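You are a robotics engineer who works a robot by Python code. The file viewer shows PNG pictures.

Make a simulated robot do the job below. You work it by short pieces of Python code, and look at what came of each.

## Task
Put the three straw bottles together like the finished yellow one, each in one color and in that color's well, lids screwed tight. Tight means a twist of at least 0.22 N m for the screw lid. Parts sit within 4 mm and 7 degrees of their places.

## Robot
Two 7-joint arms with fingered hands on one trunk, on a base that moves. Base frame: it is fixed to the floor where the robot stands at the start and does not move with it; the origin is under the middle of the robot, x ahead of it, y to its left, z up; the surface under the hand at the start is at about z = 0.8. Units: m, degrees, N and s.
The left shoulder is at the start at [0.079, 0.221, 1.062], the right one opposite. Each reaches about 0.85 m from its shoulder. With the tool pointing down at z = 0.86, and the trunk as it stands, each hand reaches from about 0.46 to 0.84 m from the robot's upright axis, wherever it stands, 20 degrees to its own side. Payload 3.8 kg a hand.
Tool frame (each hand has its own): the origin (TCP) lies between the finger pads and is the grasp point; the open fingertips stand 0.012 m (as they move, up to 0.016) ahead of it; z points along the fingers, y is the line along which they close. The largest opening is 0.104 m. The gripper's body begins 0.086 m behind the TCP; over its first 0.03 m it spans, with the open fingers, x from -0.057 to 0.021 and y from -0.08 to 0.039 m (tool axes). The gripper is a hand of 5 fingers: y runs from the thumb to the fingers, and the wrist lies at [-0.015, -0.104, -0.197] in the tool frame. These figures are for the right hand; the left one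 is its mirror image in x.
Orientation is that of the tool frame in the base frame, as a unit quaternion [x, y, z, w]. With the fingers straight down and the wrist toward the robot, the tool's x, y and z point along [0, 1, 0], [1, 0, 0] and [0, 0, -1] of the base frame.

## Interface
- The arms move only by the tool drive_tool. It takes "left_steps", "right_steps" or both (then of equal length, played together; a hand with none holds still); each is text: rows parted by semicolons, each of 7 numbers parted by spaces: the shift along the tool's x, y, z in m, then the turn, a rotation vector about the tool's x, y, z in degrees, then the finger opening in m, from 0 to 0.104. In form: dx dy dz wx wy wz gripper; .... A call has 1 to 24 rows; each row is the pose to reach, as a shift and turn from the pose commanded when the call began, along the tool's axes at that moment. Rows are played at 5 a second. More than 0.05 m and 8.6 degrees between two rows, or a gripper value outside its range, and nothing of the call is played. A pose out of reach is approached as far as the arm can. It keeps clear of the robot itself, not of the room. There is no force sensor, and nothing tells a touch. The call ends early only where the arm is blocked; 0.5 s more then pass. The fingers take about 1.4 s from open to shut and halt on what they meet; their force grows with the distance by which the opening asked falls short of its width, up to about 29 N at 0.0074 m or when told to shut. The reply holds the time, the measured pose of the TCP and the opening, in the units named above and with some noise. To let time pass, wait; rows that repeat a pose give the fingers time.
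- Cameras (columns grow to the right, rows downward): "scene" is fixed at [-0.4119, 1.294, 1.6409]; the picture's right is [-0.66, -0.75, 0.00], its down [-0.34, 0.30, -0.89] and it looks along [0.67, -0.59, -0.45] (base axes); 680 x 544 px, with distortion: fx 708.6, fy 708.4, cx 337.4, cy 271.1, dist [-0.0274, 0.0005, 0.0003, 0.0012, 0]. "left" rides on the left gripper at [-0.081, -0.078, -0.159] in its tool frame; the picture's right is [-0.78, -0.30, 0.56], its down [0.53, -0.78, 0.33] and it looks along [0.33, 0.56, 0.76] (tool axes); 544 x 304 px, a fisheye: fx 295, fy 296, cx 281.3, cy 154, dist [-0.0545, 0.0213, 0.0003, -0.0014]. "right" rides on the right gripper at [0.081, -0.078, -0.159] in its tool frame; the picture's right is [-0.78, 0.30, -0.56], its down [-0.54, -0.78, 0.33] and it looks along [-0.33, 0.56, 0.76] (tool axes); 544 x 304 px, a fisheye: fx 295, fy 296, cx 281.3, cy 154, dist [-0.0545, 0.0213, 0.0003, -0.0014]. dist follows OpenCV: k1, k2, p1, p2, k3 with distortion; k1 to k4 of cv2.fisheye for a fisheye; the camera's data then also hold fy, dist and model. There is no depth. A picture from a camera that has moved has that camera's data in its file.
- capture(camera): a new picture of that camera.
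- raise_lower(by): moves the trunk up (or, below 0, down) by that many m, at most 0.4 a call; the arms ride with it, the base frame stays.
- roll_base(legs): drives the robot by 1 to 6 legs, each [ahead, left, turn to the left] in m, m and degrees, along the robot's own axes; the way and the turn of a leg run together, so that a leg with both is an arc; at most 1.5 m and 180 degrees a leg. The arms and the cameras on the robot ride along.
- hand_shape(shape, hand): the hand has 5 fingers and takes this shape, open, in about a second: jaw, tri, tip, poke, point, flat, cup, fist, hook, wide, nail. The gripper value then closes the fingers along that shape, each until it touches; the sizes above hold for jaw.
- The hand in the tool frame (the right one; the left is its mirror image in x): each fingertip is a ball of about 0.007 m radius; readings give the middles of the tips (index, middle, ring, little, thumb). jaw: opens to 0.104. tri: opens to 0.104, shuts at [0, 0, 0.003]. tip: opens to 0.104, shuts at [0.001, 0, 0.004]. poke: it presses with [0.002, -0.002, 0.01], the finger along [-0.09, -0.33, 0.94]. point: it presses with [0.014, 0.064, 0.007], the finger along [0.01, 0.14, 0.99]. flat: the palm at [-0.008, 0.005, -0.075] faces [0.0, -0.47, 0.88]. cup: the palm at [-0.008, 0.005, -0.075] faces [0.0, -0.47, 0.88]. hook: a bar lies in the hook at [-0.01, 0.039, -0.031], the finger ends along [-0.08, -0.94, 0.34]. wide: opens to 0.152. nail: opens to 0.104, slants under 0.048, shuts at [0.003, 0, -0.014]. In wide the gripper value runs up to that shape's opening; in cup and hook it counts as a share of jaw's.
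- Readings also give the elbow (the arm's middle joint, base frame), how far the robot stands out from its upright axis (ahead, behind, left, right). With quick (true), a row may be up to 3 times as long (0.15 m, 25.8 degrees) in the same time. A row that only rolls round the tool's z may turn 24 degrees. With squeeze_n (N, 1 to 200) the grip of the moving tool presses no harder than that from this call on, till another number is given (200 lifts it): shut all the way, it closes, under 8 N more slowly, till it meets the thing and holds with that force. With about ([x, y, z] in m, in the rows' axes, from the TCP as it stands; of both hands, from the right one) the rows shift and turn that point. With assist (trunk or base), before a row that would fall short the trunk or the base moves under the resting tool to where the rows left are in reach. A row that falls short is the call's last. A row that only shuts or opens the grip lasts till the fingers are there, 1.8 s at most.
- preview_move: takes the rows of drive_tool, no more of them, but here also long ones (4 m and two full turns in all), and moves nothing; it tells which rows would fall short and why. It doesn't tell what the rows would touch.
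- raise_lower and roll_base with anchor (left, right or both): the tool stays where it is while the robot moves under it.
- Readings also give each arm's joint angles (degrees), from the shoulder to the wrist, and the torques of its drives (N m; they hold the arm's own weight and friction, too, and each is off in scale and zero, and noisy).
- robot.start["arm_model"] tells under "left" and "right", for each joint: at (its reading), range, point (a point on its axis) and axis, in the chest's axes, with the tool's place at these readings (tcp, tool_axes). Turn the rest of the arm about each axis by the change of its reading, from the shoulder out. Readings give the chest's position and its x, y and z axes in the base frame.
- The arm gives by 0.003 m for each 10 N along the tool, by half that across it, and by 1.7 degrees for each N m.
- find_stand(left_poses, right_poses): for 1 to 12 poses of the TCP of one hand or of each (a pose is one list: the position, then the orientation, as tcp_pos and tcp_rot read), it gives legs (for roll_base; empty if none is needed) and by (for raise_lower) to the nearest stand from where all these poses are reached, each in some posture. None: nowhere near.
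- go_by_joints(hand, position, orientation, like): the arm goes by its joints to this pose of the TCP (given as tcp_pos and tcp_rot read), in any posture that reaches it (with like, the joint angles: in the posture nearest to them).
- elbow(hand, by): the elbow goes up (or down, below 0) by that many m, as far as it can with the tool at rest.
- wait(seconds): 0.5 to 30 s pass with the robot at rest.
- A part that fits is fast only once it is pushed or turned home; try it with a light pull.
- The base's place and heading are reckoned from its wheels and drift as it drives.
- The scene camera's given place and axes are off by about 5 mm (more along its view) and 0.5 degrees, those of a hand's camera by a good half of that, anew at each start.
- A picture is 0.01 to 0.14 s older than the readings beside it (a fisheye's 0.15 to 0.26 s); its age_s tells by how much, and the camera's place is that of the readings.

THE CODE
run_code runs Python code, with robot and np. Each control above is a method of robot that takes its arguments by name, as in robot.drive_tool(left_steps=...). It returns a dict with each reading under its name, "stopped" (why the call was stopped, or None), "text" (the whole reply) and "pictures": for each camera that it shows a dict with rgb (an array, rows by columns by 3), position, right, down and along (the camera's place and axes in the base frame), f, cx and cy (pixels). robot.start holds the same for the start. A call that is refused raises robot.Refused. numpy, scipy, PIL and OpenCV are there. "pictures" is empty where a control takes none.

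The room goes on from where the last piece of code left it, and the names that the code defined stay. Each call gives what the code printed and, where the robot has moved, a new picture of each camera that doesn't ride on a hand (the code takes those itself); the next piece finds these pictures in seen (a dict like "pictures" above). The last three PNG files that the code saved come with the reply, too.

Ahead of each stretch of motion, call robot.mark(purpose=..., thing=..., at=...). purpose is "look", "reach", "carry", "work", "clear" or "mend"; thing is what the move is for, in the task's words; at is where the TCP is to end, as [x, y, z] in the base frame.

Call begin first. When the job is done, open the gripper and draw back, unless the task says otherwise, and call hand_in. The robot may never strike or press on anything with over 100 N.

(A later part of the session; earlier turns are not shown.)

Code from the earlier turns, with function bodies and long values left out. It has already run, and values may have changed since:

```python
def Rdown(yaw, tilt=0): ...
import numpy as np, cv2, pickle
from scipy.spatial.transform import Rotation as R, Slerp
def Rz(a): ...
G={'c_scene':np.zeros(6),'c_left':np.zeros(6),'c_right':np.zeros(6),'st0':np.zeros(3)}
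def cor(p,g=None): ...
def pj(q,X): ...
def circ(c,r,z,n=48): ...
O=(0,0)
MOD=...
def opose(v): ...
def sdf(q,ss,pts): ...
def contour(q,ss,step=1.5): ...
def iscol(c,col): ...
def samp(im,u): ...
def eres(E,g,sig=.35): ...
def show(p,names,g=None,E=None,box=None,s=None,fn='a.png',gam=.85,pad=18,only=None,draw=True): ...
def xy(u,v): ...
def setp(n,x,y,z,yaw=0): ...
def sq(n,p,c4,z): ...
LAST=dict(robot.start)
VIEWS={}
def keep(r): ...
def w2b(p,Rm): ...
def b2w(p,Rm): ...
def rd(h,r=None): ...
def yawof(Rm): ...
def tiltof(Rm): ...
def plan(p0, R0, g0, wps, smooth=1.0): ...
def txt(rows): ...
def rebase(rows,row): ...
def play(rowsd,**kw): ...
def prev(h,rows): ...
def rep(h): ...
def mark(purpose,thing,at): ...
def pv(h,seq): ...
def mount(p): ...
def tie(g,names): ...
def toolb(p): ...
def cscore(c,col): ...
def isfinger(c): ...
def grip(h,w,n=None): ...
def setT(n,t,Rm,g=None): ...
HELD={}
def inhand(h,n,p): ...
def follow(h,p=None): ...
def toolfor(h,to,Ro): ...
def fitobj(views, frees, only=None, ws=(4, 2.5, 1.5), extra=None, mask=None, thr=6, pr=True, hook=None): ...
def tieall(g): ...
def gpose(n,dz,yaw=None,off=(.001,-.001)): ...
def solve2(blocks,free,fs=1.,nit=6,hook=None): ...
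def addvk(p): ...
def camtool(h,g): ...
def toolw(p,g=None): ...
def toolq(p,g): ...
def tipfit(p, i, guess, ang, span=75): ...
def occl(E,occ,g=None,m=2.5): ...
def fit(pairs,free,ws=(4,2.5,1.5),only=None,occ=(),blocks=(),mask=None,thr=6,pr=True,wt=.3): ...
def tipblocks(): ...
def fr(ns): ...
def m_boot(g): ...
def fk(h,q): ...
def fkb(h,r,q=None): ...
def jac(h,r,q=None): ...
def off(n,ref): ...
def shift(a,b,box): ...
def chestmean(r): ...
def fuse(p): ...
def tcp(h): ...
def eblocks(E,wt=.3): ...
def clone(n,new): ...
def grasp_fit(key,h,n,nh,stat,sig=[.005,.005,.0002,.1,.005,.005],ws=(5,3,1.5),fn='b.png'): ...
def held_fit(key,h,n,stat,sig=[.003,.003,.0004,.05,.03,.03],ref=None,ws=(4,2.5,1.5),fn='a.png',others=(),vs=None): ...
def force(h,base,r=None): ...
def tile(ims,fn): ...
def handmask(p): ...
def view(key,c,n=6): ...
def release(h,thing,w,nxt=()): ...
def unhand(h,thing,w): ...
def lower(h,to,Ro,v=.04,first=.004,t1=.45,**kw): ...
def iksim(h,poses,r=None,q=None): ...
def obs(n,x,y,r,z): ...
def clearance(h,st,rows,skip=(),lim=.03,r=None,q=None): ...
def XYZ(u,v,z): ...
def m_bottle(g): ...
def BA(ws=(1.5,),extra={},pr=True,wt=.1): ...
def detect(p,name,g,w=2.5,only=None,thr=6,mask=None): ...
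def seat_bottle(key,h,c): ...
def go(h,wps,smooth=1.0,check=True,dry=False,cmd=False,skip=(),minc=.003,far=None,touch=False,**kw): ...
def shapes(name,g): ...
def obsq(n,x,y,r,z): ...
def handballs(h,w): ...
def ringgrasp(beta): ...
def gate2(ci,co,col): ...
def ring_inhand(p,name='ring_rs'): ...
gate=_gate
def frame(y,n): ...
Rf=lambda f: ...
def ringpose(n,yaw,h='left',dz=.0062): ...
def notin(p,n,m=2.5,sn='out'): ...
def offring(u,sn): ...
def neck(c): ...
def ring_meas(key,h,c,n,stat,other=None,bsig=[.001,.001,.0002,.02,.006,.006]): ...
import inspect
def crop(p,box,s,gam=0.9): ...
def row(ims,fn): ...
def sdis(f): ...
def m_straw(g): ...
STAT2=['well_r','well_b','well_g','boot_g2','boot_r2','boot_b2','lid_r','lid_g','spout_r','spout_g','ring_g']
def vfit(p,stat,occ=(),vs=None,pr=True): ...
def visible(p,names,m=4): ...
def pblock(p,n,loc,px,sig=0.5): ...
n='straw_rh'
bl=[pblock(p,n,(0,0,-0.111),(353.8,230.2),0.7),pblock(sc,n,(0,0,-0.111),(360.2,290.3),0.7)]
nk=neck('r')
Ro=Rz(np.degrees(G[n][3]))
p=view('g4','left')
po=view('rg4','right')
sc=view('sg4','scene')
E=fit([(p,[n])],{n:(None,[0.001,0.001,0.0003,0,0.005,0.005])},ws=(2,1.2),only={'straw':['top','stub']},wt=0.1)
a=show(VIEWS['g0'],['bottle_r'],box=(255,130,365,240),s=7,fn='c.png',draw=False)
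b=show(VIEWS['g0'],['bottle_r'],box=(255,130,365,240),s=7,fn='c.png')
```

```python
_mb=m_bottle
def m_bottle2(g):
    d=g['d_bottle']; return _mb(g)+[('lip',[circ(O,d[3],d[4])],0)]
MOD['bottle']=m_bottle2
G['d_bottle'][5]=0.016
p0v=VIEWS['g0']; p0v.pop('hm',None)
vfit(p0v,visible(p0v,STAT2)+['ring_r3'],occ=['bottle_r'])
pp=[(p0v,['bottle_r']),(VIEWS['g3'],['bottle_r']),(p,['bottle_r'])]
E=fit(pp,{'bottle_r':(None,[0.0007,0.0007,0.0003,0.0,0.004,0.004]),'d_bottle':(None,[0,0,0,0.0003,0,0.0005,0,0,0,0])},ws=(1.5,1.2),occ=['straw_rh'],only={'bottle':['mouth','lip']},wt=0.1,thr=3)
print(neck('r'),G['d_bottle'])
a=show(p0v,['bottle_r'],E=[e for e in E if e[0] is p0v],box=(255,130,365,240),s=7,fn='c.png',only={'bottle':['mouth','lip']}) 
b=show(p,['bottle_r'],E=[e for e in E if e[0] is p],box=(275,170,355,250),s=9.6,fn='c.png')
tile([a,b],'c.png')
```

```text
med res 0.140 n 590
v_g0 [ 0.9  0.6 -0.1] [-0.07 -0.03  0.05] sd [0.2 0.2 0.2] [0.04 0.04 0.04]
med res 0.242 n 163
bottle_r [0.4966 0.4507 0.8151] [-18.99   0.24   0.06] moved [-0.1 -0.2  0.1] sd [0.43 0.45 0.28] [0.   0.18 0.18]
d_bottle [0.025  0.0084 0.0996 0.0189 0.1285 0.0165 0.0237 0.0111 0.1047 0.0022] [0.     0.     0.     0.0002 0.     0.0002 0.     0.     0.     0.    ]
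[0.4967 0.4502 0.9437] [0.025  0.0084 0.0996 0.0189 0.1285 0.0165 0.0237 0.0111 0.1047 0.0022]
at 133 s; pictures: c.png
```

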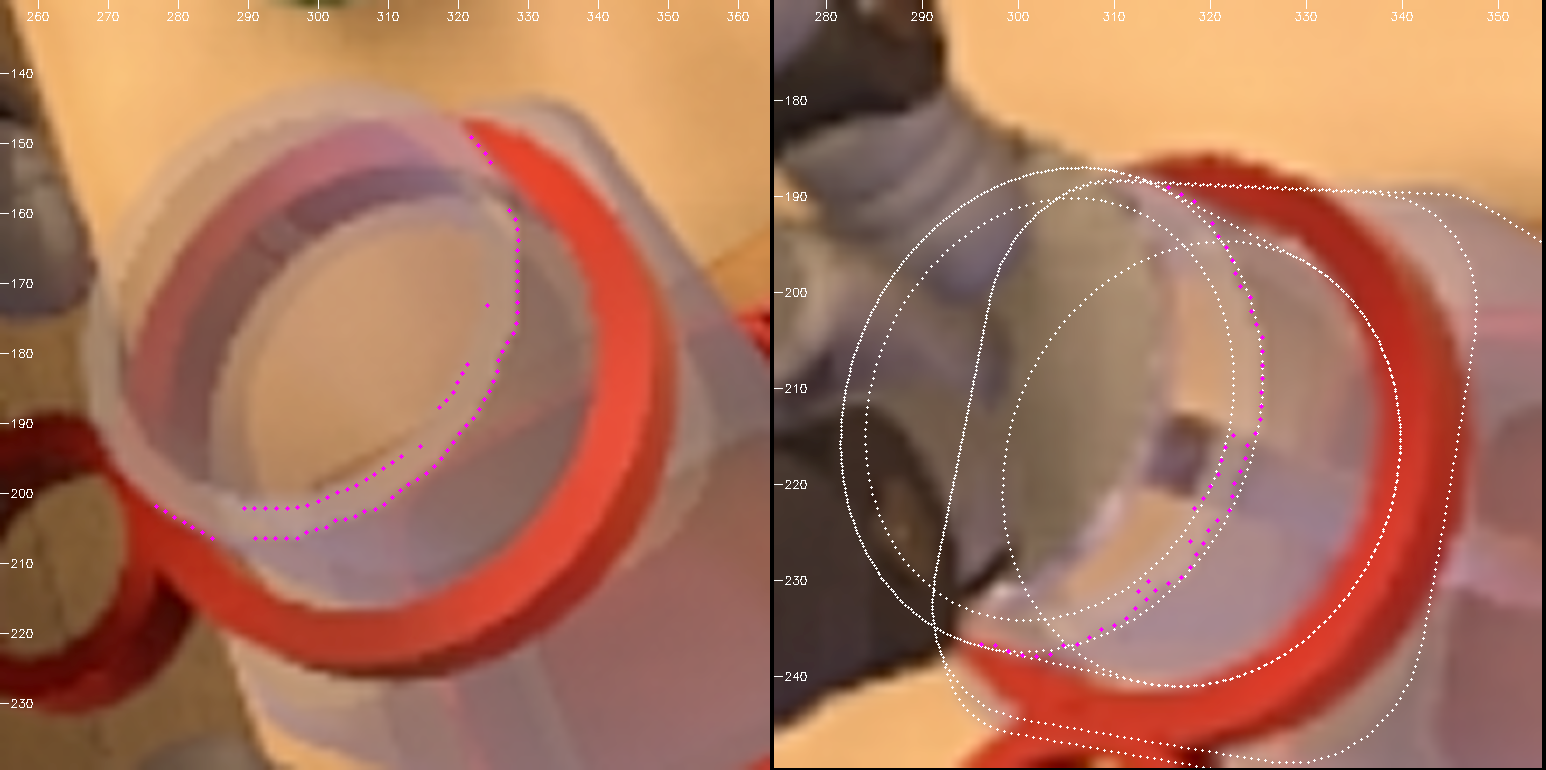

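```python
nk=neck('r')
base=[LAST]
mark('work','straw',nk+[0,0,0.0135])
lower('left',nk+[0,0,-0.001],Ro,v=0.02,first=0.003,t1=0.3,skip=('bottle_r',),touch=True)
print('force',force('left',base))
p=view('g5','left'); sc=view('sg5','scene')
vfit(p,visible(p,STAT2)+['ring_r3'],occ=[n,'bottle_r'])
follow('left',p)
G[n][2]=0.9457
E=fit([(p,[n])],{n:(None,[0.0007,0.0007,0.003,0,0.005,0.005])},ws=(3,2,1.2),only={'straw':['top','stub']},wt=0.1)
inhand('left',n,p); print('off',(G[n][:3]-nk)*1000)
print(LAST['left_fingertips'])
a=show(p,[n,'bottle_r'],box=(250,165,350,255),s=7,fn='a.png',draw=False)
b=show(p,[n,'bottle_r'],E=E,box=(250,165,350,255),s=7,fn='a.png'); tile([a,b],'a.png')
show(sc,[n,'bottle_r'],box=(330,270,390,330),s=12,fn='b.png',draw=False);
```

```text
clear: {} elbow end [0.065 0.513 1.178] q [ 53.  92. -51. 111.  62. -55.  44.] ikerr 0.0003
left t=135.3 tcp [0.4939 0.4501 0.9601] yaw 15.08 tilt [2.3  1.57] grip 0.0019 q [53.7, 92.1, -51.5, 111.2, 62.5, -54.8, 44.2] tq [5.18, 6.35, 5.11, 0.04, -0.16, 0.28, -0.01]
   actual-aim uvz mm [-0.2 -0.   3.2] deg [-0.18 -0.44 -0.16] | actual-cmd [-0.1  0.   3.9] [-0.11 -0.37 -0.22] elbow [0.0636, 0.5138, 1.1762]
Traceback (most recent call last):
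  File "code95", line 5, in <module>
    print('force',force('left',base))
                  ~~~~~^^^^^^^^^^^^^
  File "code28", line 3, in force
    r=r or LAST; J=jac(h,r); d=np.array(r[h+'_joint torques'])-np.array(base[h+'_joint torques'])
                                                                        ~~~~^^^^^^^^^^^^^^^^^^^^
TypeError: list indices must be integers or slices, not str
at 135 s; pictures: scene
```

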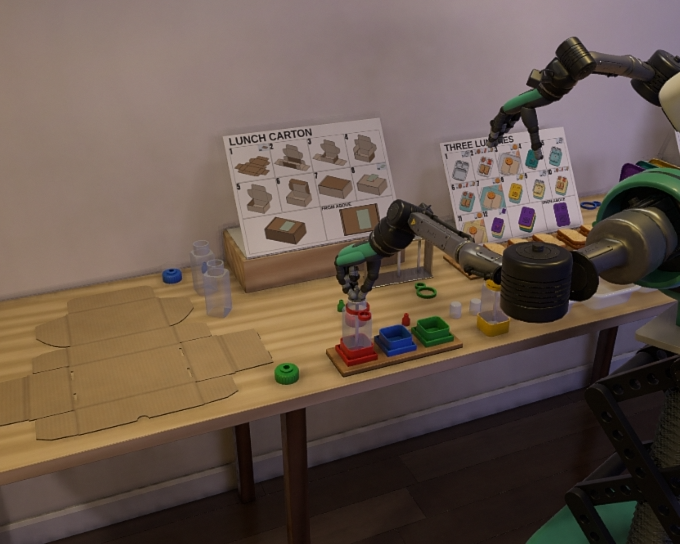

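```python
base=base[0]
print('force',force('left',base))
p=view('g5','left'); sc=view('sg5','scene')
vfit(p,visible(p,STAT2)+['ring_r3'],occ=[n,'bottle_r'])
follow('left',p); print(G[n])
G[n][2]=0.9457
E=fit([(p,[n])],{n:(None,[0.0007,0.0007,0.003,0,0.005,0.005])},ws=(3,2,1.2),only={'straw':['top','stub']},wt=0.1)
inhand('left',n,p); print('off',(G[n][:3]-nk)*1000)
print(LAST['left_fingertips'])
a=show(p,[n,'bottle_r'],box=(250,165,350,255),s=7,fn='a.png',draw=False)
b=show(p,[n,'bottle_r'],E=E,box=(250,165,350,255),s=7,fn='a.png'); tile([a,b],'a.png')
show(sc,[n,'bottle_r'],box=(330,270,390,330),s=12,fn='b.png',draw=False);
```

```text
dtq [0. 0. 0. 0. 0. 0. 0.] F uvz [ 0.  0. -0.] M uvz [0. 0. 0.]
force [ 0. -0. -0.  0. -0.  0.]
med res 0.124 n 1326
v_g5 [ 0.2  0.  -0.3] [-0.01  0.02  0.04] sd [0.2 0.2 0.2] [0.04 0.04 0.04]
[ 0.4967  0.4502  0.9457  0.5259 -0.0054 -0.0069]
med res 0.578 n 40
straw_rh [0.4965 0.4503 0.946 ] [30.13 -0.31 -0.41] moved [-0.2  0.2  0.3] sd [0.44 0.56 1.15] [0.   0.29 0.29]
in hand straw_rh [-0.0007  0.0017  0.0139] yaw 15.0 axis [1.32 2.35]
off [-0.1933  0.1506  2.3158]
[[-0.0104, 0.0094, 0.0042], [0.0088, 0.0042, 0.0034], [0.0247, -0.0034, -0.0658], [0.0374, -0.0057, -0.0697], [-0.0009, -0.0089, 0.0032]]
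at 135 s; pictures: a.png, b.png
```

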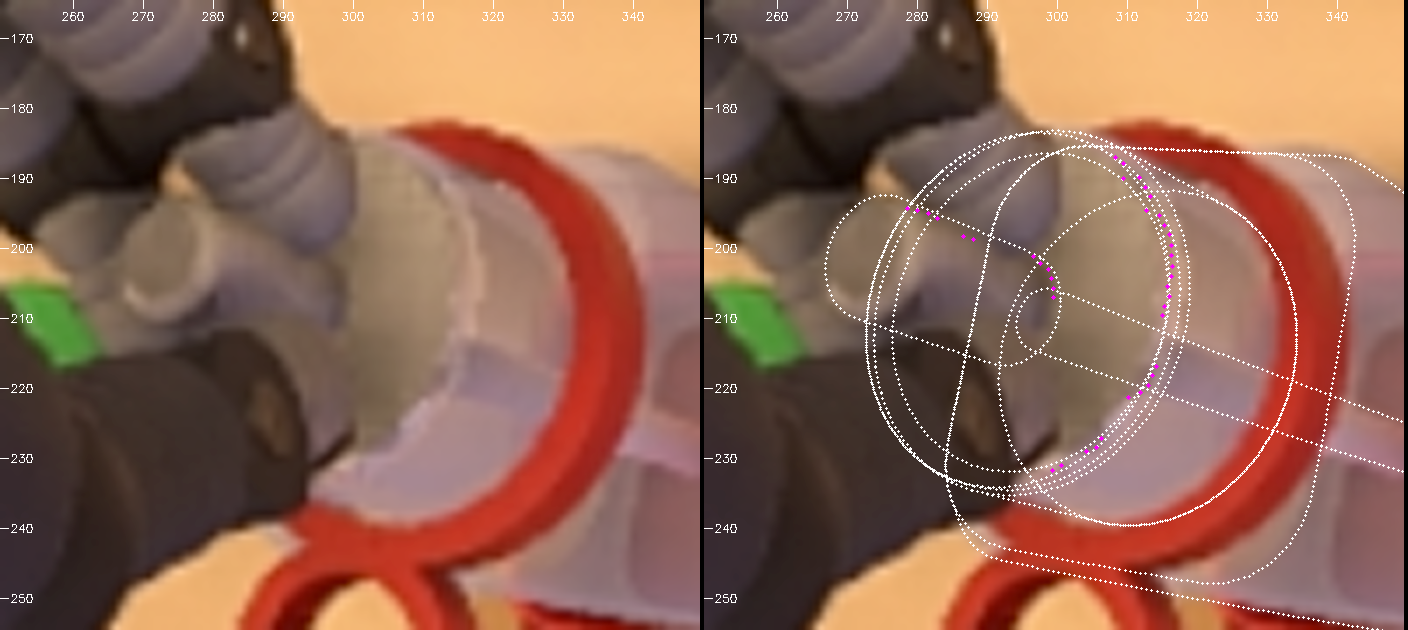

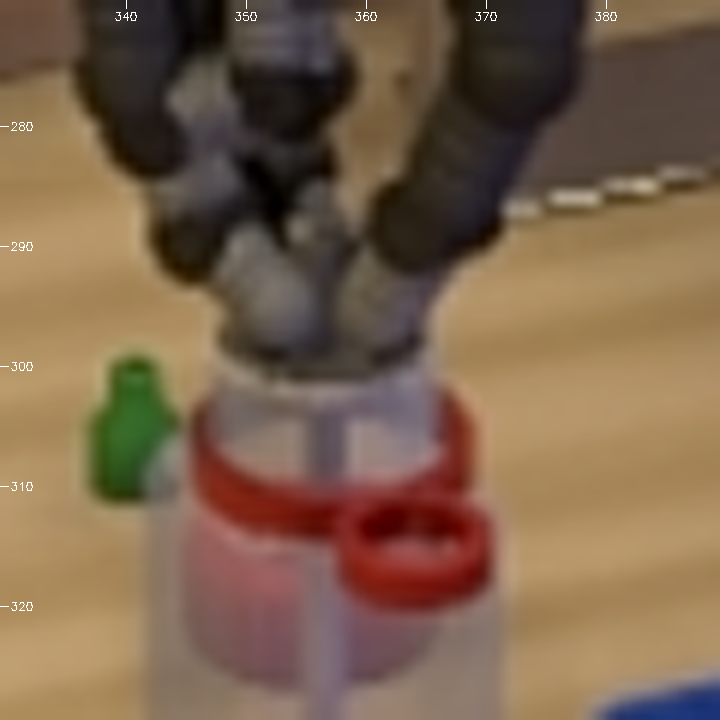

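```python
clone('straw_rh','straw_r'); G['straw_r'][:3]=nk+[0,0,0.002]; G['straw_r'][4:]=0
res=[]
for k,q in VIEWS.items():
    c=cor(q); X=np.array([[0.3817,0.1412,0.94]])
    if (X[0]-c['position'])@np.array(c['along'])<0.02: continue
    px=pj(c,X)[0]; H,W=q['rgb'].shape[:2]
    if 0<px[0]<W and 0<px[1]<H and q['cam']!='scene': res.append((round(float(np.linalg.norm(X[0]-c['position'])),3),k,px.round().tolist(),np.round(c['position'],2).tolist()))
for r_ in sorted(res): print(r_)
print([k for k in G if k.endswith('_y') or 'yel' in k])
```

```text
(0.316, 'r5', [133.0, 231.0], [0.34, 0.15, 1.25])
(0.317, '0right', [134.0, 232.0], [0.34, 0.15, 1.25])
(0.317, 'r7', [133.0, 232.0], [0.34, 0.15, 1.25])
(0.317, 'rd3', [133.0, 232.0], [0.34, 0.15, 1.25])
(0.396, '0left', [466.0, 44.0], [0.18, 0.3, 1.24])
(0.416, 'f7o', [127.0, 237.0], [0.34, 0.15, 1.35])
(0.416, 'f8o', [127.0, 237.0], [0.34, 0.15, 1.35])
(0.416, 're3', [127.0, 238.0], [0.34, 0.15, 1.35])
(0.416, 'rf6', [127.0, 237.0], [0.34, 0.15, 1.35])
(0.416, 'rg0', [127.0, 237.0], [0.34, 0.15, 1.35])
(0.416, 'rg3', [127.0, 237.0], [0.34, 0.15, 1.35])
(0.416, 'rg4', [127.0, 237.0], [0.34, 0.15, 1.35])
(0.417, 'rg1', [127.0, 238.0], [0.34, 0.15, 1.35])
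[]
at 135 s; pictures: none, as the robot has not moved
```

```python
xy_=(0.3817,0.1412)
setp('lid_y',*xy_,0.8002+0.0028+0.1145); setp('spout_y',*xy_,0.8002+0.0028+0.1145+0.0253); setp('cap_y',*xy_,0.8002+0.0028+0.1145+0.018)
setp('ring_y',*xy_,0.8002+0.0028+0.1047,161.3); setp('boot_y',*xy_,0.8002,-18.5); setp('bottle_y',*xy_,0.803,-18.5)
YY=['lid_y','spout_y','cap_y','ring_y','boot_y']
scs=[VIEWS[k] for k in ['sg1','sg3']]
a=show(VIEWS['sg1'],YY,box=(470,255,525,345),s=10,fn='a.png',draw=False); b=show(VIEWS['sg1'],YY,box=(470,255,525,345),s=10,fn='a.png'); tile([a,b],'a.png')
a=show(VIEWS['0left'],YY,box=(430,10,510,110),s=8,fn='b.png',draw=False); b=show(VIEWS['0left'],YY,box=(430,10,510,110),s=8,fn='b.png'); tile([a,b],'b.png')
a=show(VIEWS['r5'],YY,box=(95,195,175,275),s=9,fn='c.png',draw=False); b=show(VIEWS['r5'],YY,box=(95,195,175,275),s=9,fn='c.png'); tile([a,b],'c.png')
```

```text
at 135 s; pictures: a.png, b.png, c.png
```

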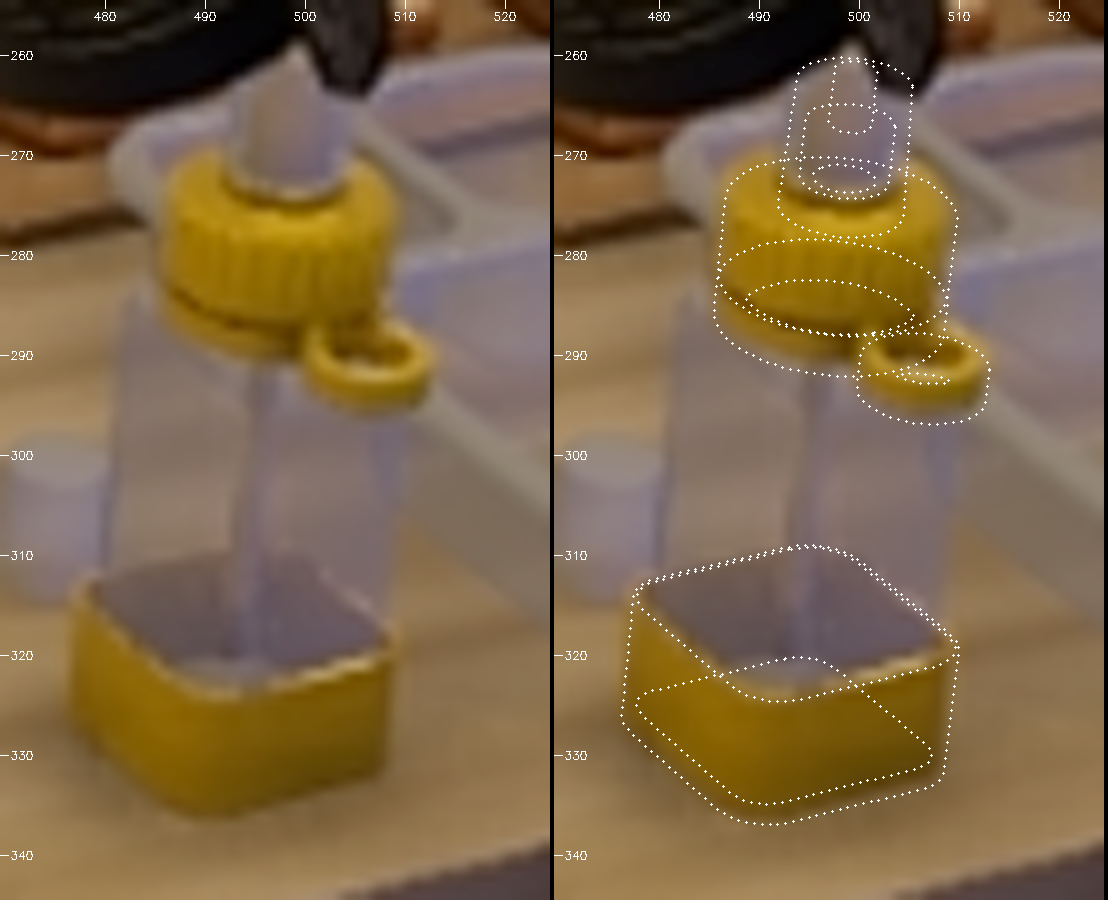

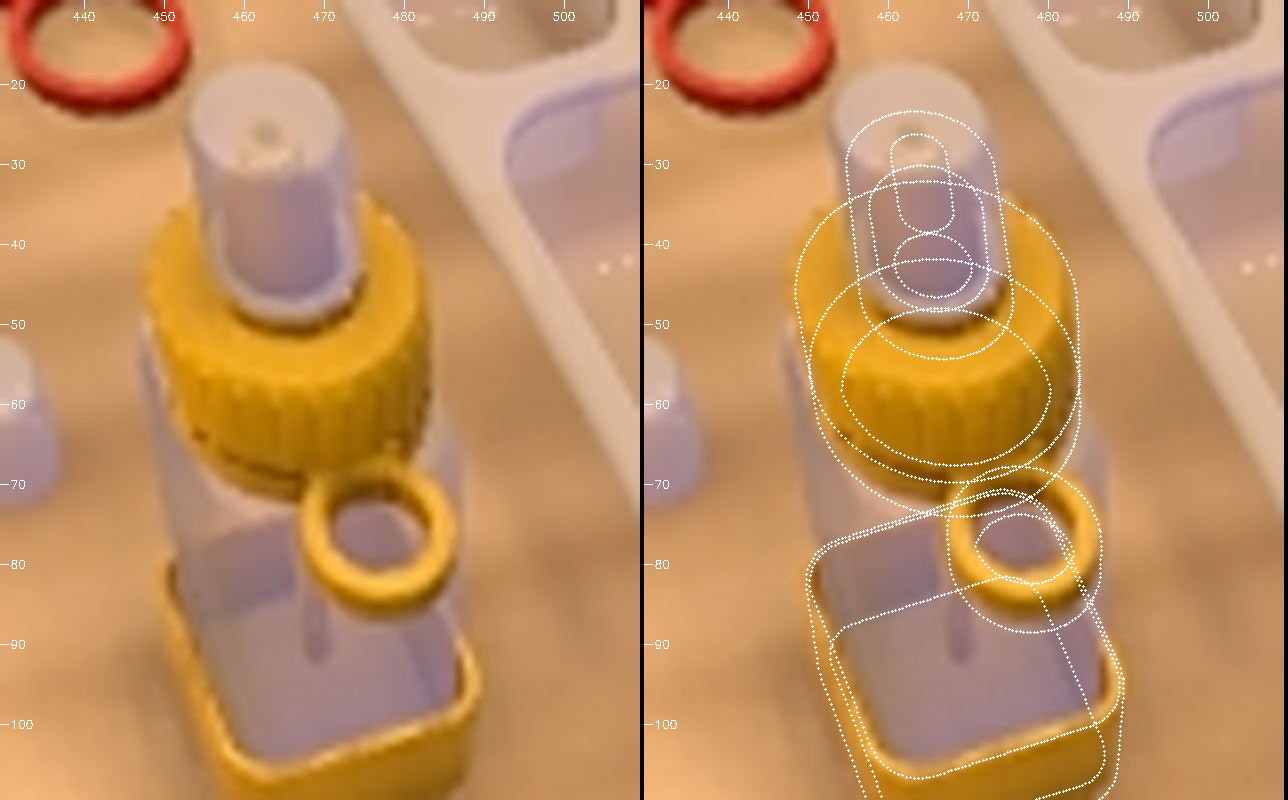

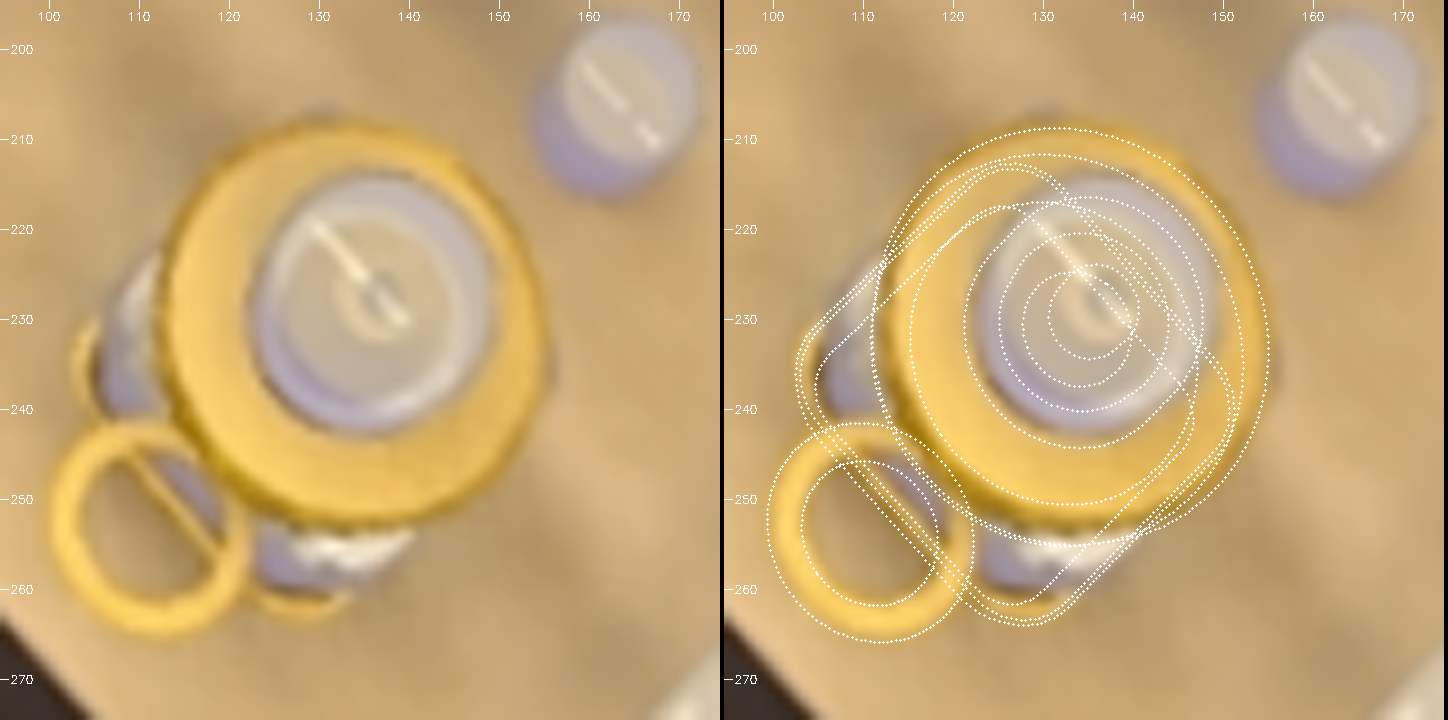

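```python
for k in YY+['bottle_y']: G[k][:2]+=[0.001,0.0005]
G['cap_y'][2]+=0.008; G['lid_y'][2]+=0.001; G['ring_y'][2]+=0.002
print(sdis(iscol)[:900])
pv_=[(VIEWS[k],['lid_y','cap_y','ring_y','boot_y']) for k in ['0left','r5','r7','rg0','s1','sg1','sg3']]
```

```text
c #(Ellipsis, 0) [] #1 op+ c #(Ellipsis, 1) [] #1 op+ c #(Ellipsis, 2) [] #1 op+ STORE_FAST_STORE_FAST:b, g_ ->r col #'r' COMPARE_OP:bool(==) POP_JUMP_IF_FALSE:to L1 r #2.3 g_ op* COMPARE_OP:> r #2.3 b op* COMPARE_OP:> op& RETURN_VALUE: col #'g' COMPARE_OP:bool(==) POP_JUMP_IF_FALSE:to L2 g_ #1.12 r op* COMPARE_OP:> g_ #1.6 b op* COMPARE_OP:> op& RETURN_VALUE: col #'b' COMPARE_OP:bool(==) POP_JUMP_IF_FALSE:to L3 b #1.35 r op* COMPARE_OP:> b #1.1 g_ op* COMPARE_OP:> op& RETURN_VALUE: col #'y' COMPARE_OP:bool(==) POP_JUMP_IF_FALSE:to L4 r #4 b op* COMPARE_OP:> g_ #2.7 b op* COMPARE_OP:> op& RETURN_VALUE: RETURN_CONST:None
at 135 s; pictures: none, as the robot has not moved
```

```python
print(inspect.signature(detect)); print(sdis(detect)[:3500]); print(sdis(cscore)); print(sdis(gate)[:1500])
```

```text
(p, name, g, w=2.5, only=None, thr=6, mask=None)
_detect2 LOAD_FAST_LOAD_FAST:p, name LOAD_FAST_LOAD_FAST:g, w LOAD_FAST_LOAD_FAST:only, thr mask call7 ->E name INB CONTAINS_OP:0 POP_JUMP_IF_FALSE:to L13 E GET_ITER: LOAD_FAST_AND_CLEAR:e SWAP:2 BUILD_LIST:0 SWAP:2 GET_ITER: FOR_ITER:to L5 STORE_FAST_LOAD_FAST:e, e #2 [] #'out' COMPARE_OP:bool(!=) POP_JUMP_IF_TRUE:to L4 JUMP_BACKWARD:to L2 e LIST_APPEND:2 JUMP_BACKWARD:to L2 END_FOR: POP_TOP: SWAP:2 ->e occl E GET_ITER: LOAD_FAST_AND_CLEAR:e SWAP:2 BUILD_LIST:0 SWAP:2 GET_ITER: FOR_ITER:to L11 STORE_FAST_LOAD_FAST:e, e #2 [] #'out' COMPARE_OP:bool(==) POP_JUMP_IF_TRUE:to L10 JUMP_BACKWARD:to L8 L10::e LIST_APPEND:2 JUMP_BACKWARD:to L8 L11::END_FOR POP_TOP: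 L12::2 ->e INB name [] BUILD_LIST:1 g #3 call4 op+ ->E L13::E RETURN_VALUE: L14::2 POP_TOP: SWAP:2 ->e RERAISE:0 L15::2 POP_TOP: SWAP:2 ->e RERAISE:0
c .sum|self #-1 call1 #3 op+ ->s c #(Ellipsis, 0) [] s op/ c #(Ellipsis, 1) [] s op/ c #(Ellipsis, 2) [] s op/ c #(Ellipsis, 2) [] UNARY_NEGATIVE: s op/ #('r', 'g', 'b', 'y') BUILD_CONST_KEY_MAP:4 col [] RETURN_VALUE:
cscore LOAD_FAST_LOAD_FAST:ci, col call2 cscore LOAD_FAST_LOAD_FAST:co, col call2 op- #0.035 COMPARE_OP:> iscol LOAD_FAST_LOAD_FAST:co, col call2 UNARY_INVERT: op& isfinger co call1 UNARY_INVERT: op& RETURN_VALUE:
at 135 s; pictures: none, as the robot has not moved
```

```python
def tieblk(a,b,s=0.0003): return ((lambda g:(g[a][:2]-g[b][:2])/s),[a,b],0)
bl=[tieblk('lid_y','boot_y'),tieblk('cap_y','boot_y'),tieblk('ring_y','boot_y')]
fre={'boot_y':(None,[0.002,0.002,0,0.05,0,0]),'lid_y':(None,[0.002,0.002,0.003,0,0,0]),'cap_y':(None,[0.002,0.002,0.003,0,0,0]),'ring_y':(None,[0.002,0.002,0.003,0.1,0,0])}
pv_=[(VIEWS[k],['lid_y','cap_y','ring_y','boot_y']) for k in ['0left','r5','r7','rg0','s1','sg3']]
E=fit(pv_,fre,ws=(2,1.5,1.2),blocks=bl,only={'boot':['out'],'lid':['out'],'cap':['out'],'ring':['lout','lin']},wt=0.1)
zb_=0.8002+0.0028
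print('rel. bottle foot: ring',G['ring_y'][2]-zb_,'lid',G['lid_y'][2]-zb_,'cap',G['cap_y'][2]-zb_)
print('red ring rel',G['ring_r3'][2]-G['bottle_r'][2])
q=VIEWS['0left']
a=show(q,['lid_y','cap_y','ring_y','boot_y'],E=[e for e in E if e[0] is q],box=(430,10,510,110),s=9,fn='b.png')
q=VIEWS['s1']
b=show(q,['lid_y','cap_y','ring_y','boot_y'],E=[e for e in E if e[0] is q],box=(470,250,525,340),s=10,fn='b.png'); c=show(q,[],box=(470,250,525,340),s=10,fn='b.png',draw=False); tile([a,b,c],'b.png')
```

```text
med res 0.270 n 1091
boot_y [0.3826 0.1412 0.8002] [-17.79   0.     0.  ] moved [-0.1 -0.5  0. ] sd [0.16 0.19 0.  ] [1.14 0.   0.  ]
lid_y [0.3823 0.1412 0.9163] [0. 0. 0.] moved [-0.4 -0.5 -2.2] sd [0.15 0.15 0.73] [0. 0. 0.]
cap_y [0.3823 0.1413 0.9454] [0. 0. 0.] moved [-0.4 -0.4  1.9] sd [0.16 0.14 0.45] [0. 0. 0.]
ring_y [0.3828 0.1411 0.9093] [162.   0.   0.] moved [ 0.1 -0.6 -0.4] sd [0.17 0.33 0.46] [0.61 0.   0.  ]
rel. bottle foot: ring 0.1063479841439946 lid 0.11330430396840674 cap 0.1424181313084606
red ring rel 0.10488094273147253
at 135 s; pictures: b.png
```

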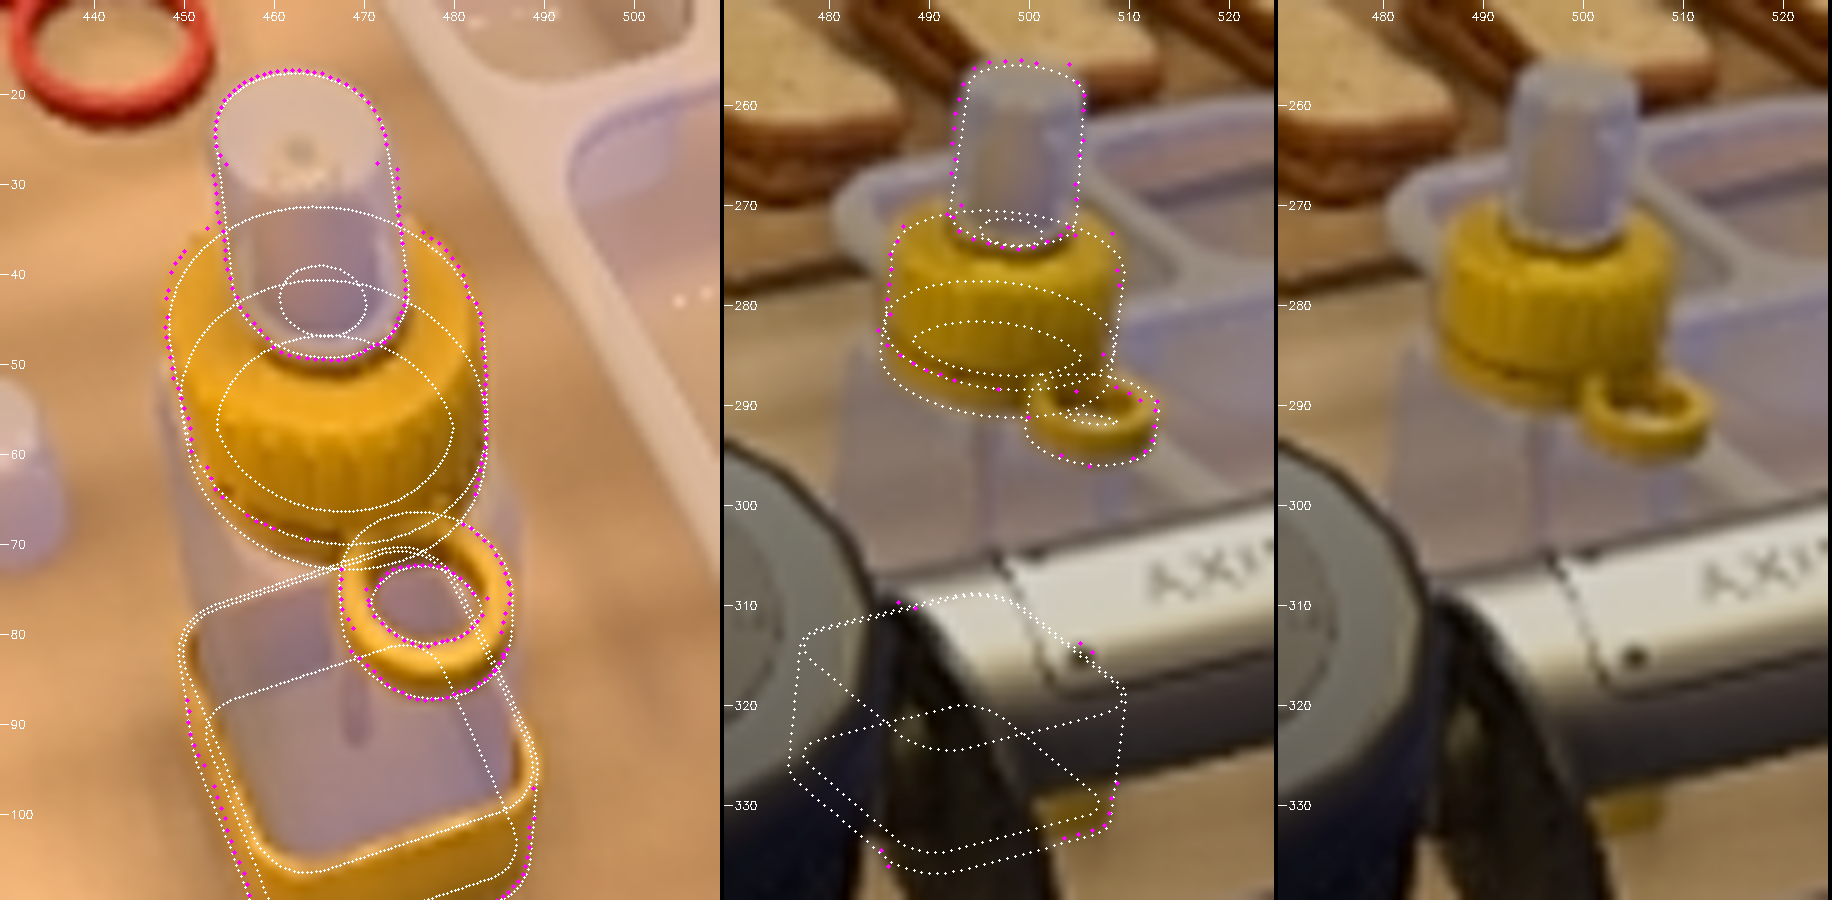

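```python
am=robot.start['arm_model']['left']
print([j['range'] for j in am['joints']] if 'joints' in am else am)
print(sdis(prev)); print(sdis(iksim)[:1800])
```

```text
{'at': [100.9, 133.57, -36.43, 135.3, 123.61, -85.5, 13.16], 'range': [[-66.0, 170.0], [-23.0, 147.0], [-147.0, 147.0], [2.0, 144.0], [-164.0, 164.0], [-115.0, 115.0], [-172.0, 172.0]], 'point': [[0.0397, 0.152, 0.0002], [0.0397, 0.221, 0.0002], [-0.0196, 0.2845, -0.0112], [-0.1499, 0.4447, -0.012], [-0.0879, 0.4445, 0.0776], [0.0618, 0.3938, 0.235], [0.1046, 0.3939, 0.2004]], 'axis': [[0.0, -1.0, -0.0001], [-0.1892, -0.0001, 0.9819], [0.6767, -0.7246, 0.1303], [0.6848, 0.5546, -0.4727], [-0.6711, 0.2272, -0.7057], [-0.1426, -0.9737, -0.1779], [-0.7779, -0.0009, 0.6284]], 'slides': [False, False, False, False, False, False, False], 'tcp': [0.2111, 0.379, 0.0691], 'tool_axes': [[-0.0005, 1.0, 0.0008], [0.97, 0.0003, 0.2431], [0.2431, 0.0009, -0.97]]}
np .unique|self np .linspace|self #0 len rows call1 #1 op- min #24 len rows call1 call2 call3 .round|self call0 .astype|self int call1 call1 ->ix robot .preview_move #() BUILD_MAP:0 h #'_steps' op+ txt LOAD_FAST_LOAD_FAST:rows, ix [] call1 BUILD_MAP:1 DICT_MERGE:1 CALL_FUNCTION_EX:1 #'text' [] ->t #'every row is in reach' t CONTAINS_OP:0 #'\n' .join|self #<code object <genexpr> at 0x7f5a71f8a730, file "<string>", line 51> MAKE_FUNCTION: t .split|self #'\n' call1 GET_ITER: call0 call1 BUILD_TUPLE:2 RETURN_VALUE: RETURN_GENERATOR: POP_TOP: .0 GET_ITER: FOR_ITER:to L5 ->l #'fingertips' l CONTAINS_OP:1 POP_JUMP_IF_TRUE:to L4 JUMP_BACKWARD:to L2 l YIELD_VALUE:0 POP_TOP: JUMP_BACKWARD:to L2 END_FOR: POP_TOP: RETURN_CONST:None CALL_INTRINSIC_1:INTRINSIC_STOPITERATION_ERROR RERAISE:1
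r COPY:1 TO_BOOL: POP_JUMP_IF_TRUE:to L1 POP_TOP: LAST ->r np .array|self q POP_JUMP_IF_NOT_NONE:to L2 LOAD_FAST_LOAD_FAST:r, h #'_joint angles' op+ [] JUMP_FORWARD:to L3 q float call2 ->q BUILD_LIST:0 ->out np .array|self AM h [] #'range' [] call1 ->lim fkb LOAD_FAST_LOAD_FAST:h, r LOAD_FAST_LOAD_FAST:r, h #'_joint angles' op+ [] call3 #None #2 BINARY_SLICE: UNPACK_SEQUENCE:2 STORE_FAST_STORE_FAST:p0, R0 poses GET_ITER: EXTENDED_ARG:1 FOR_ITER:to L9 UNPACK_SEQUENCE:2 STORE_FAST_STORE_FAST:t, Rm w2b LOAD_FAST_LOAD_FAST:t, Rm call2 UNPACK_SEQUENCE:2 STORE_FAST_STORE_FAST:t, Rm range #12 call1 GET_ITER: EXTENDED_ARG:1 FOR_ITER:to L7 ->it fkb LOAD_FAST_LOAD_FAST:h, r q call3 UNPACK_SEQUENCE:4 STORE_FAST_STORE_FAST:p, Rq STORE_FAST_STORE_FAST:ax, pt np .r_ LOAD_FAST_LOAD_FAST:t, p op- R .from_matrix|self LOAD_FAST_LOAD_FAST:Rm, Rq .T op@ call1 .as_rotvec|self call0 BUILD_TUPLE:2 [] ->e np .linalg .norm|self e call1 #0.0005 COMPARE_OP:bool(<) POP_JUMP_IF_FALSE:to L6 POP_TOP: EXTENDED_ARG:1 JUMP_FORWARD:to L8 np .vstack|self np .cross|self LOAD_FAST_LOAD_FAST:ax, p pt op- call2 .T ax .T BUILD_LIST:2 call1 ->J np .array|self BUILD_LIST:0 #(1, 1, 0.5, 1, 1.5, 1.5, 1.5) LIST_EXTEND:1 call1 ->W W J W op* .T np .linalg .solve|self J W op* J W op* .T op@ #0.0002 np .eye|self #6 call1 op* op+ e call2 op@ op* ->d np .clip|self q np .degrees|self d min #1 #0.3 abs d call1 .max|self call0 op/ call2 op* call1 op+ lim #None #None BUILD_SLICE:2 #0 BUILD_TUPLE:2 [] lim #None #None BUILD_SLICE:2 #1 BUILD_TUPLE:2 [] call3 ->q EXTENDED_ARG:1 JUMP_BACKWARD:to L5 END_FOR: POP_TOP: out .append|self q .copy|self call0 LOAD_FAST_CHECK:pt np .linalg .norm|self LOAD_FAST_CHECK:e #None #3 BINARY_SLICE: call1 BUILD_TUPLE:3 call1 POP_TOP: EXTENDED_ARG:1 JUMP_BACKWARD:to L4 END_FOR: POP_TOP: out RETURN_
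at 135 s; pictures: none, as the robot has not moved
```

```python
def pvw(h,poses,g=0.05):
    p0,R0=tcp(h); rows=[]; last=np.zeros(3)
    for t,Rm in poses:
        v=R.from_matrix(R0.T@Rm).as_rotvec(); a=np.linalg.norm(v)
        rows.append(np.r_[R0.T@(np.array(t)-p0),np.degrees(v),g])
    r=robot.preview_move(**{h+'_steps':txt(np.array(rows))})
    return '\n'.join(l for l in r['text'].split('\n') if 'fingertips' not in l)
def qs(h,poses):
    out=iksim(h,poses)
    for (t,Rm),(q,pt,e) in zip(poses,out): print('yaw %.0f'%yawof(Rm),np.round(t,3),q.round(0),'elbow',pt[3].round(3),'err %.4f'%e)
L=G['lid_r'][:3]; print(L)
zs=nk[2]-0.002
for Yp,Ys,Ye in [(60,130,-150),(60,150,-170),(60,110,-170)]:
    poses=[(nk+[0,0,0.05],Rdown(20)),(L+[0,0,0.17],Rdown(40)),(L+[0,0,0.012],Rdown(Yp)),(L+[0,0,0.17],Rdown((Yp+Ys)/2)),(nk+[0,0,0.04],Rdown(Ys))]+[(np.r_[nk[:2],zs],Rdown(y)) for y in np.arange(Ys,Ye-1,-20)]
    print(Yp,Ys,Ye,pvw('left',poses))
qs('left',poses)
```

```text
[0.6093 0.3493 0.8002]
60 130 -150 every row is in reach
60 150 -170 left hand would fall short: row 22 (row 22: joint 3, 7 at its end (1 is at the shoulder); short by 0.002 m and 9.0 degrees; another posture of the arm reaches the last pose; with assist the robot looks for a place from which the rows are in reach)
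60 110 -170 left hand would fall short: row 20 (row 20: joint 3, 7 at its end (1 is at the shoulder); short by 0.002 m and 9.0 degrees; another posture of the arm reaches the last pose; with assist the robot looks for a place from which the rows are in reach)
yaw 20 [0.497 0.45  0.994] [ 60.  89. -50. 109.  65. -65.  45.] elbow [0.075 0.512 1.172] err 0.0000
yaw 40 [0.609 0.349 0.97 ] [ 67.  50. -50.  89.  36. -91.  65.] elbow [0.23 0.43 1.09] err 0.0000
yaw 60 [0.609 0.349 0.812] [ 56.  39. -53.  74.  21. -87.  87.] elbow [0.237 0.385 1.029] err 0.0001
yaw 85 [0.609 0.349 0.97 ] [  74.   33.  -51.   69.   24. -115.   97.] elbow [0.286 0.361 1.091] err 0.0003
yaw 110 [0.497 0.45  0.984] [  70.   55.  -51.   87.   41. -115.  119.] elbow [0.215 0.448 1.108] err 0.0495
yaw 110 [0.497 0.45  0.942] [  67.   56.  -54.   86.   42. -115.  122.] elbow [0.209 0.45  1.098] err 0.0278
yaw 90 [0.497 0.45  0.942] [  64.   63.  -55.   96.   42. -112.  109.] elbow [0.179 0.471 1.107] err 0.0000
yaw 70 [0.497 0.45  0.942] [ 61.  71. -55. 104.  43. -98.  95.] elbow [0.146 0.49  1.122] err 0.0000
yaw 50 [0.497 0.45  0.942] [ 59.  80. -55. 109.  47. -83.  80.] elbow [0.113 0.504 1.141] err 0.0000
yaw 30 [0.497 0.45  0.942] [ 57.  86. -55. 110.  55. -66.  61.] elbow [0.086 0.511 1.16 ] err 0.0000
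yaw 10 [0.497 0.45  0.942] [ 56.  90. -55. 107.  68. -52.  35.] elbow [0.07  0.513 1.172] err 0.0000
yaw -10 [0.497 0.45  0.942] [ 56.  90. -55. 101.  89. -47.   1.] elbow [0.07  0.513 1.172] err 0.0001
yaw -30 [0.497 0.45  0.942] [ 58.  86. -55.  91. 107. -54. -32.] elbow [0.085 0.511 1.161] err 0.0000
yaw -50 [0.497 0.45  0.942] [ 61.  80. -54.  80. 114. -68. -57.] elbow [0.114 0.504 1.144] err 0.0000
yaw -70 [0.497 0.45  0.942] [ 66.  71. -54.  68. 114. -84. -77.] elbow [0.152 0.489 1.129] err 0.0000
yaw -90 [0.497 0.45  0.942] [  71.   61.  -54.   55.  109. -100.  -96.] elbow [0.195 0.465 1.122] err 0.0000
yaw -110 [0.497 0.45  0.942] [  77.   52.  -54.   42.  100. -114. -116.] elbow [0.236 0.435 1.125] err 0.0000
yaw -130 [0.497 0.45  0.942] [  83.   43.  -57.   30.   88. -115. -139.] elbow [0.269 0.402 1.136] err 0.0304
yaw -150 [0.497 0.45  0.942] [  86.   38.  -61.   26.   78. -115. -161.] elbow [0.286 0.38  1.144] err 0.0488
yaw -170 [0.497 0.45  0.942] [  86.   39.  -66.   34.   74. -115. -172.] elbow [0.283 0.385 1.141] err 0.0547
at 135 s; pictures: scene
```

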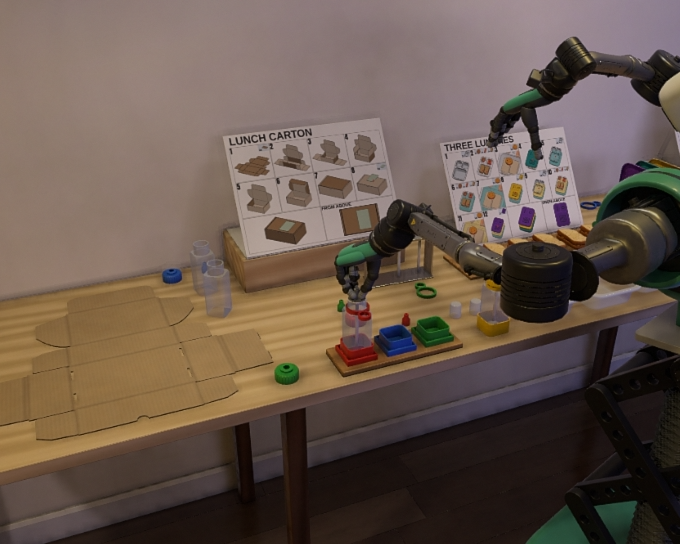

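```python
unhand('left','straw',0.036); HELD.pop('left',None)
obs('stub_r',nk[0],nk[1],0.006,0.968)
p0,R0=tcp('left')
hov=L+[0,0,0.055]
wps=[(p0+[0,0,0.04],Rdown(17),0.05,0.10),(p0+[0.045,-0.04,0.045],Rdown(35),0.07,0.2,50),(L+[-0.005,0.005,0.13],Rdown(62),0.078,0.2,50),(hov,Rdown(70),0.078,0.15)]
mark('reach','red lid',L+[0,0,0.0125])
go('left',wps,skip=('stub_r','bottle_r_neck'),touch=True)
p=view('h1','left'); sc=view('sh1','scene')
show(p,['lid_r','spout_g','spout_r'],box=(0,0,544,304),s=2,fn='a.png')
show(sc,['straw_r'],box=(330,270,390,330),s=12,fn='b.png');
```

```text
clear: {} elbow end [0.254 0.379 1.044] q [ 61.  37. -53.  74.  23. -97.  93.] ikerr 0.0001
Traceback (most recent call last):
  File "code104", line 7, in <module>
    go('left',wps,skip=('stub_r','bottle_r_neck'),touch=True)
    ~~^^^^^^^^^^^^^^^^^^^^^^^^^^^^^^^^^^^^^^^^^^^^^^^^^^^^^^^
Refused: row 5 steps farther than a row can; nothing moved
at 137 s; pictures: scene
```

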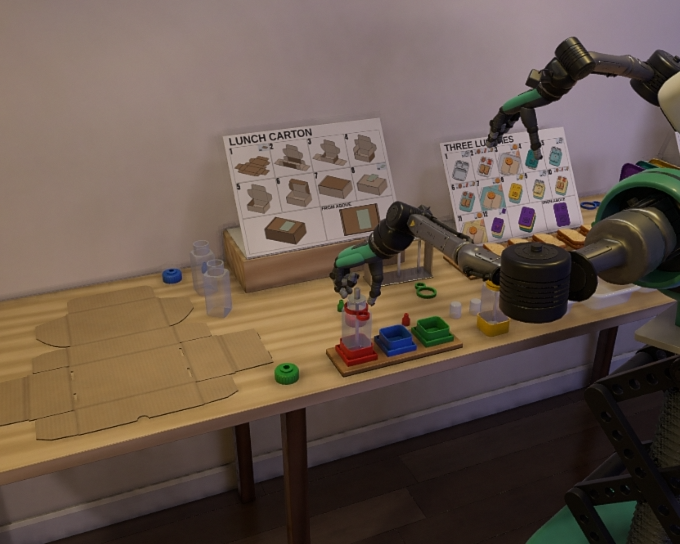

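```python
p0,R0=tcp('left')
wps=[(p0+[0,0,0.04],Rdown(17),0.05,0.10),(p0+[0.045,-0.04,0.045],Rdown(32),0.07,0.2,41),(L+[-0.005,0.005,0.13],Rdown(58),0.078,0.2,41),(hov,Rdown(70),0.078,0.15)]
go('left',wps,skip=('stub_r','bottle_r_neck'))
p=view('h1','left'); sc=view('sh1','scene')
show(p,['lid_r','spout_g','spout_r'],box=(0,0,544,304),s=2,fn='a.png')
show(sc,['straw_r'],box=(330,270,390,330),s=12,fn='b.png');
```

```text
clear: {} elbow end [0.254 0.379 1.044] q [ 61.  37. -53.  74.  23. -97.  93.] ikerr 0.0000
left t=140.0 tcp [0.6102 0.3483 0.855 ] yaw 69.82 tilt [ 0.04 -0.17] grip 0.0759 q [64.6, 38.9, -59.3, 73.4, 27.4, -95.5, 95.1] tq [16.68, 3.05, 5.83, 3.01, -0.71, -0.01, -0.02]
   actual-aim uvz mm [ 1.2 -0.7 -0.2] deg [-0.15 -0.1  -0.18] | actual-cmd [ 1.2 -0.7 -0.2] [-0.15 -0.1  -0.18] elbow [0.2568, 0.3823, 1.0576]
at 140 s; pictures: scene, a.png, b.png
```

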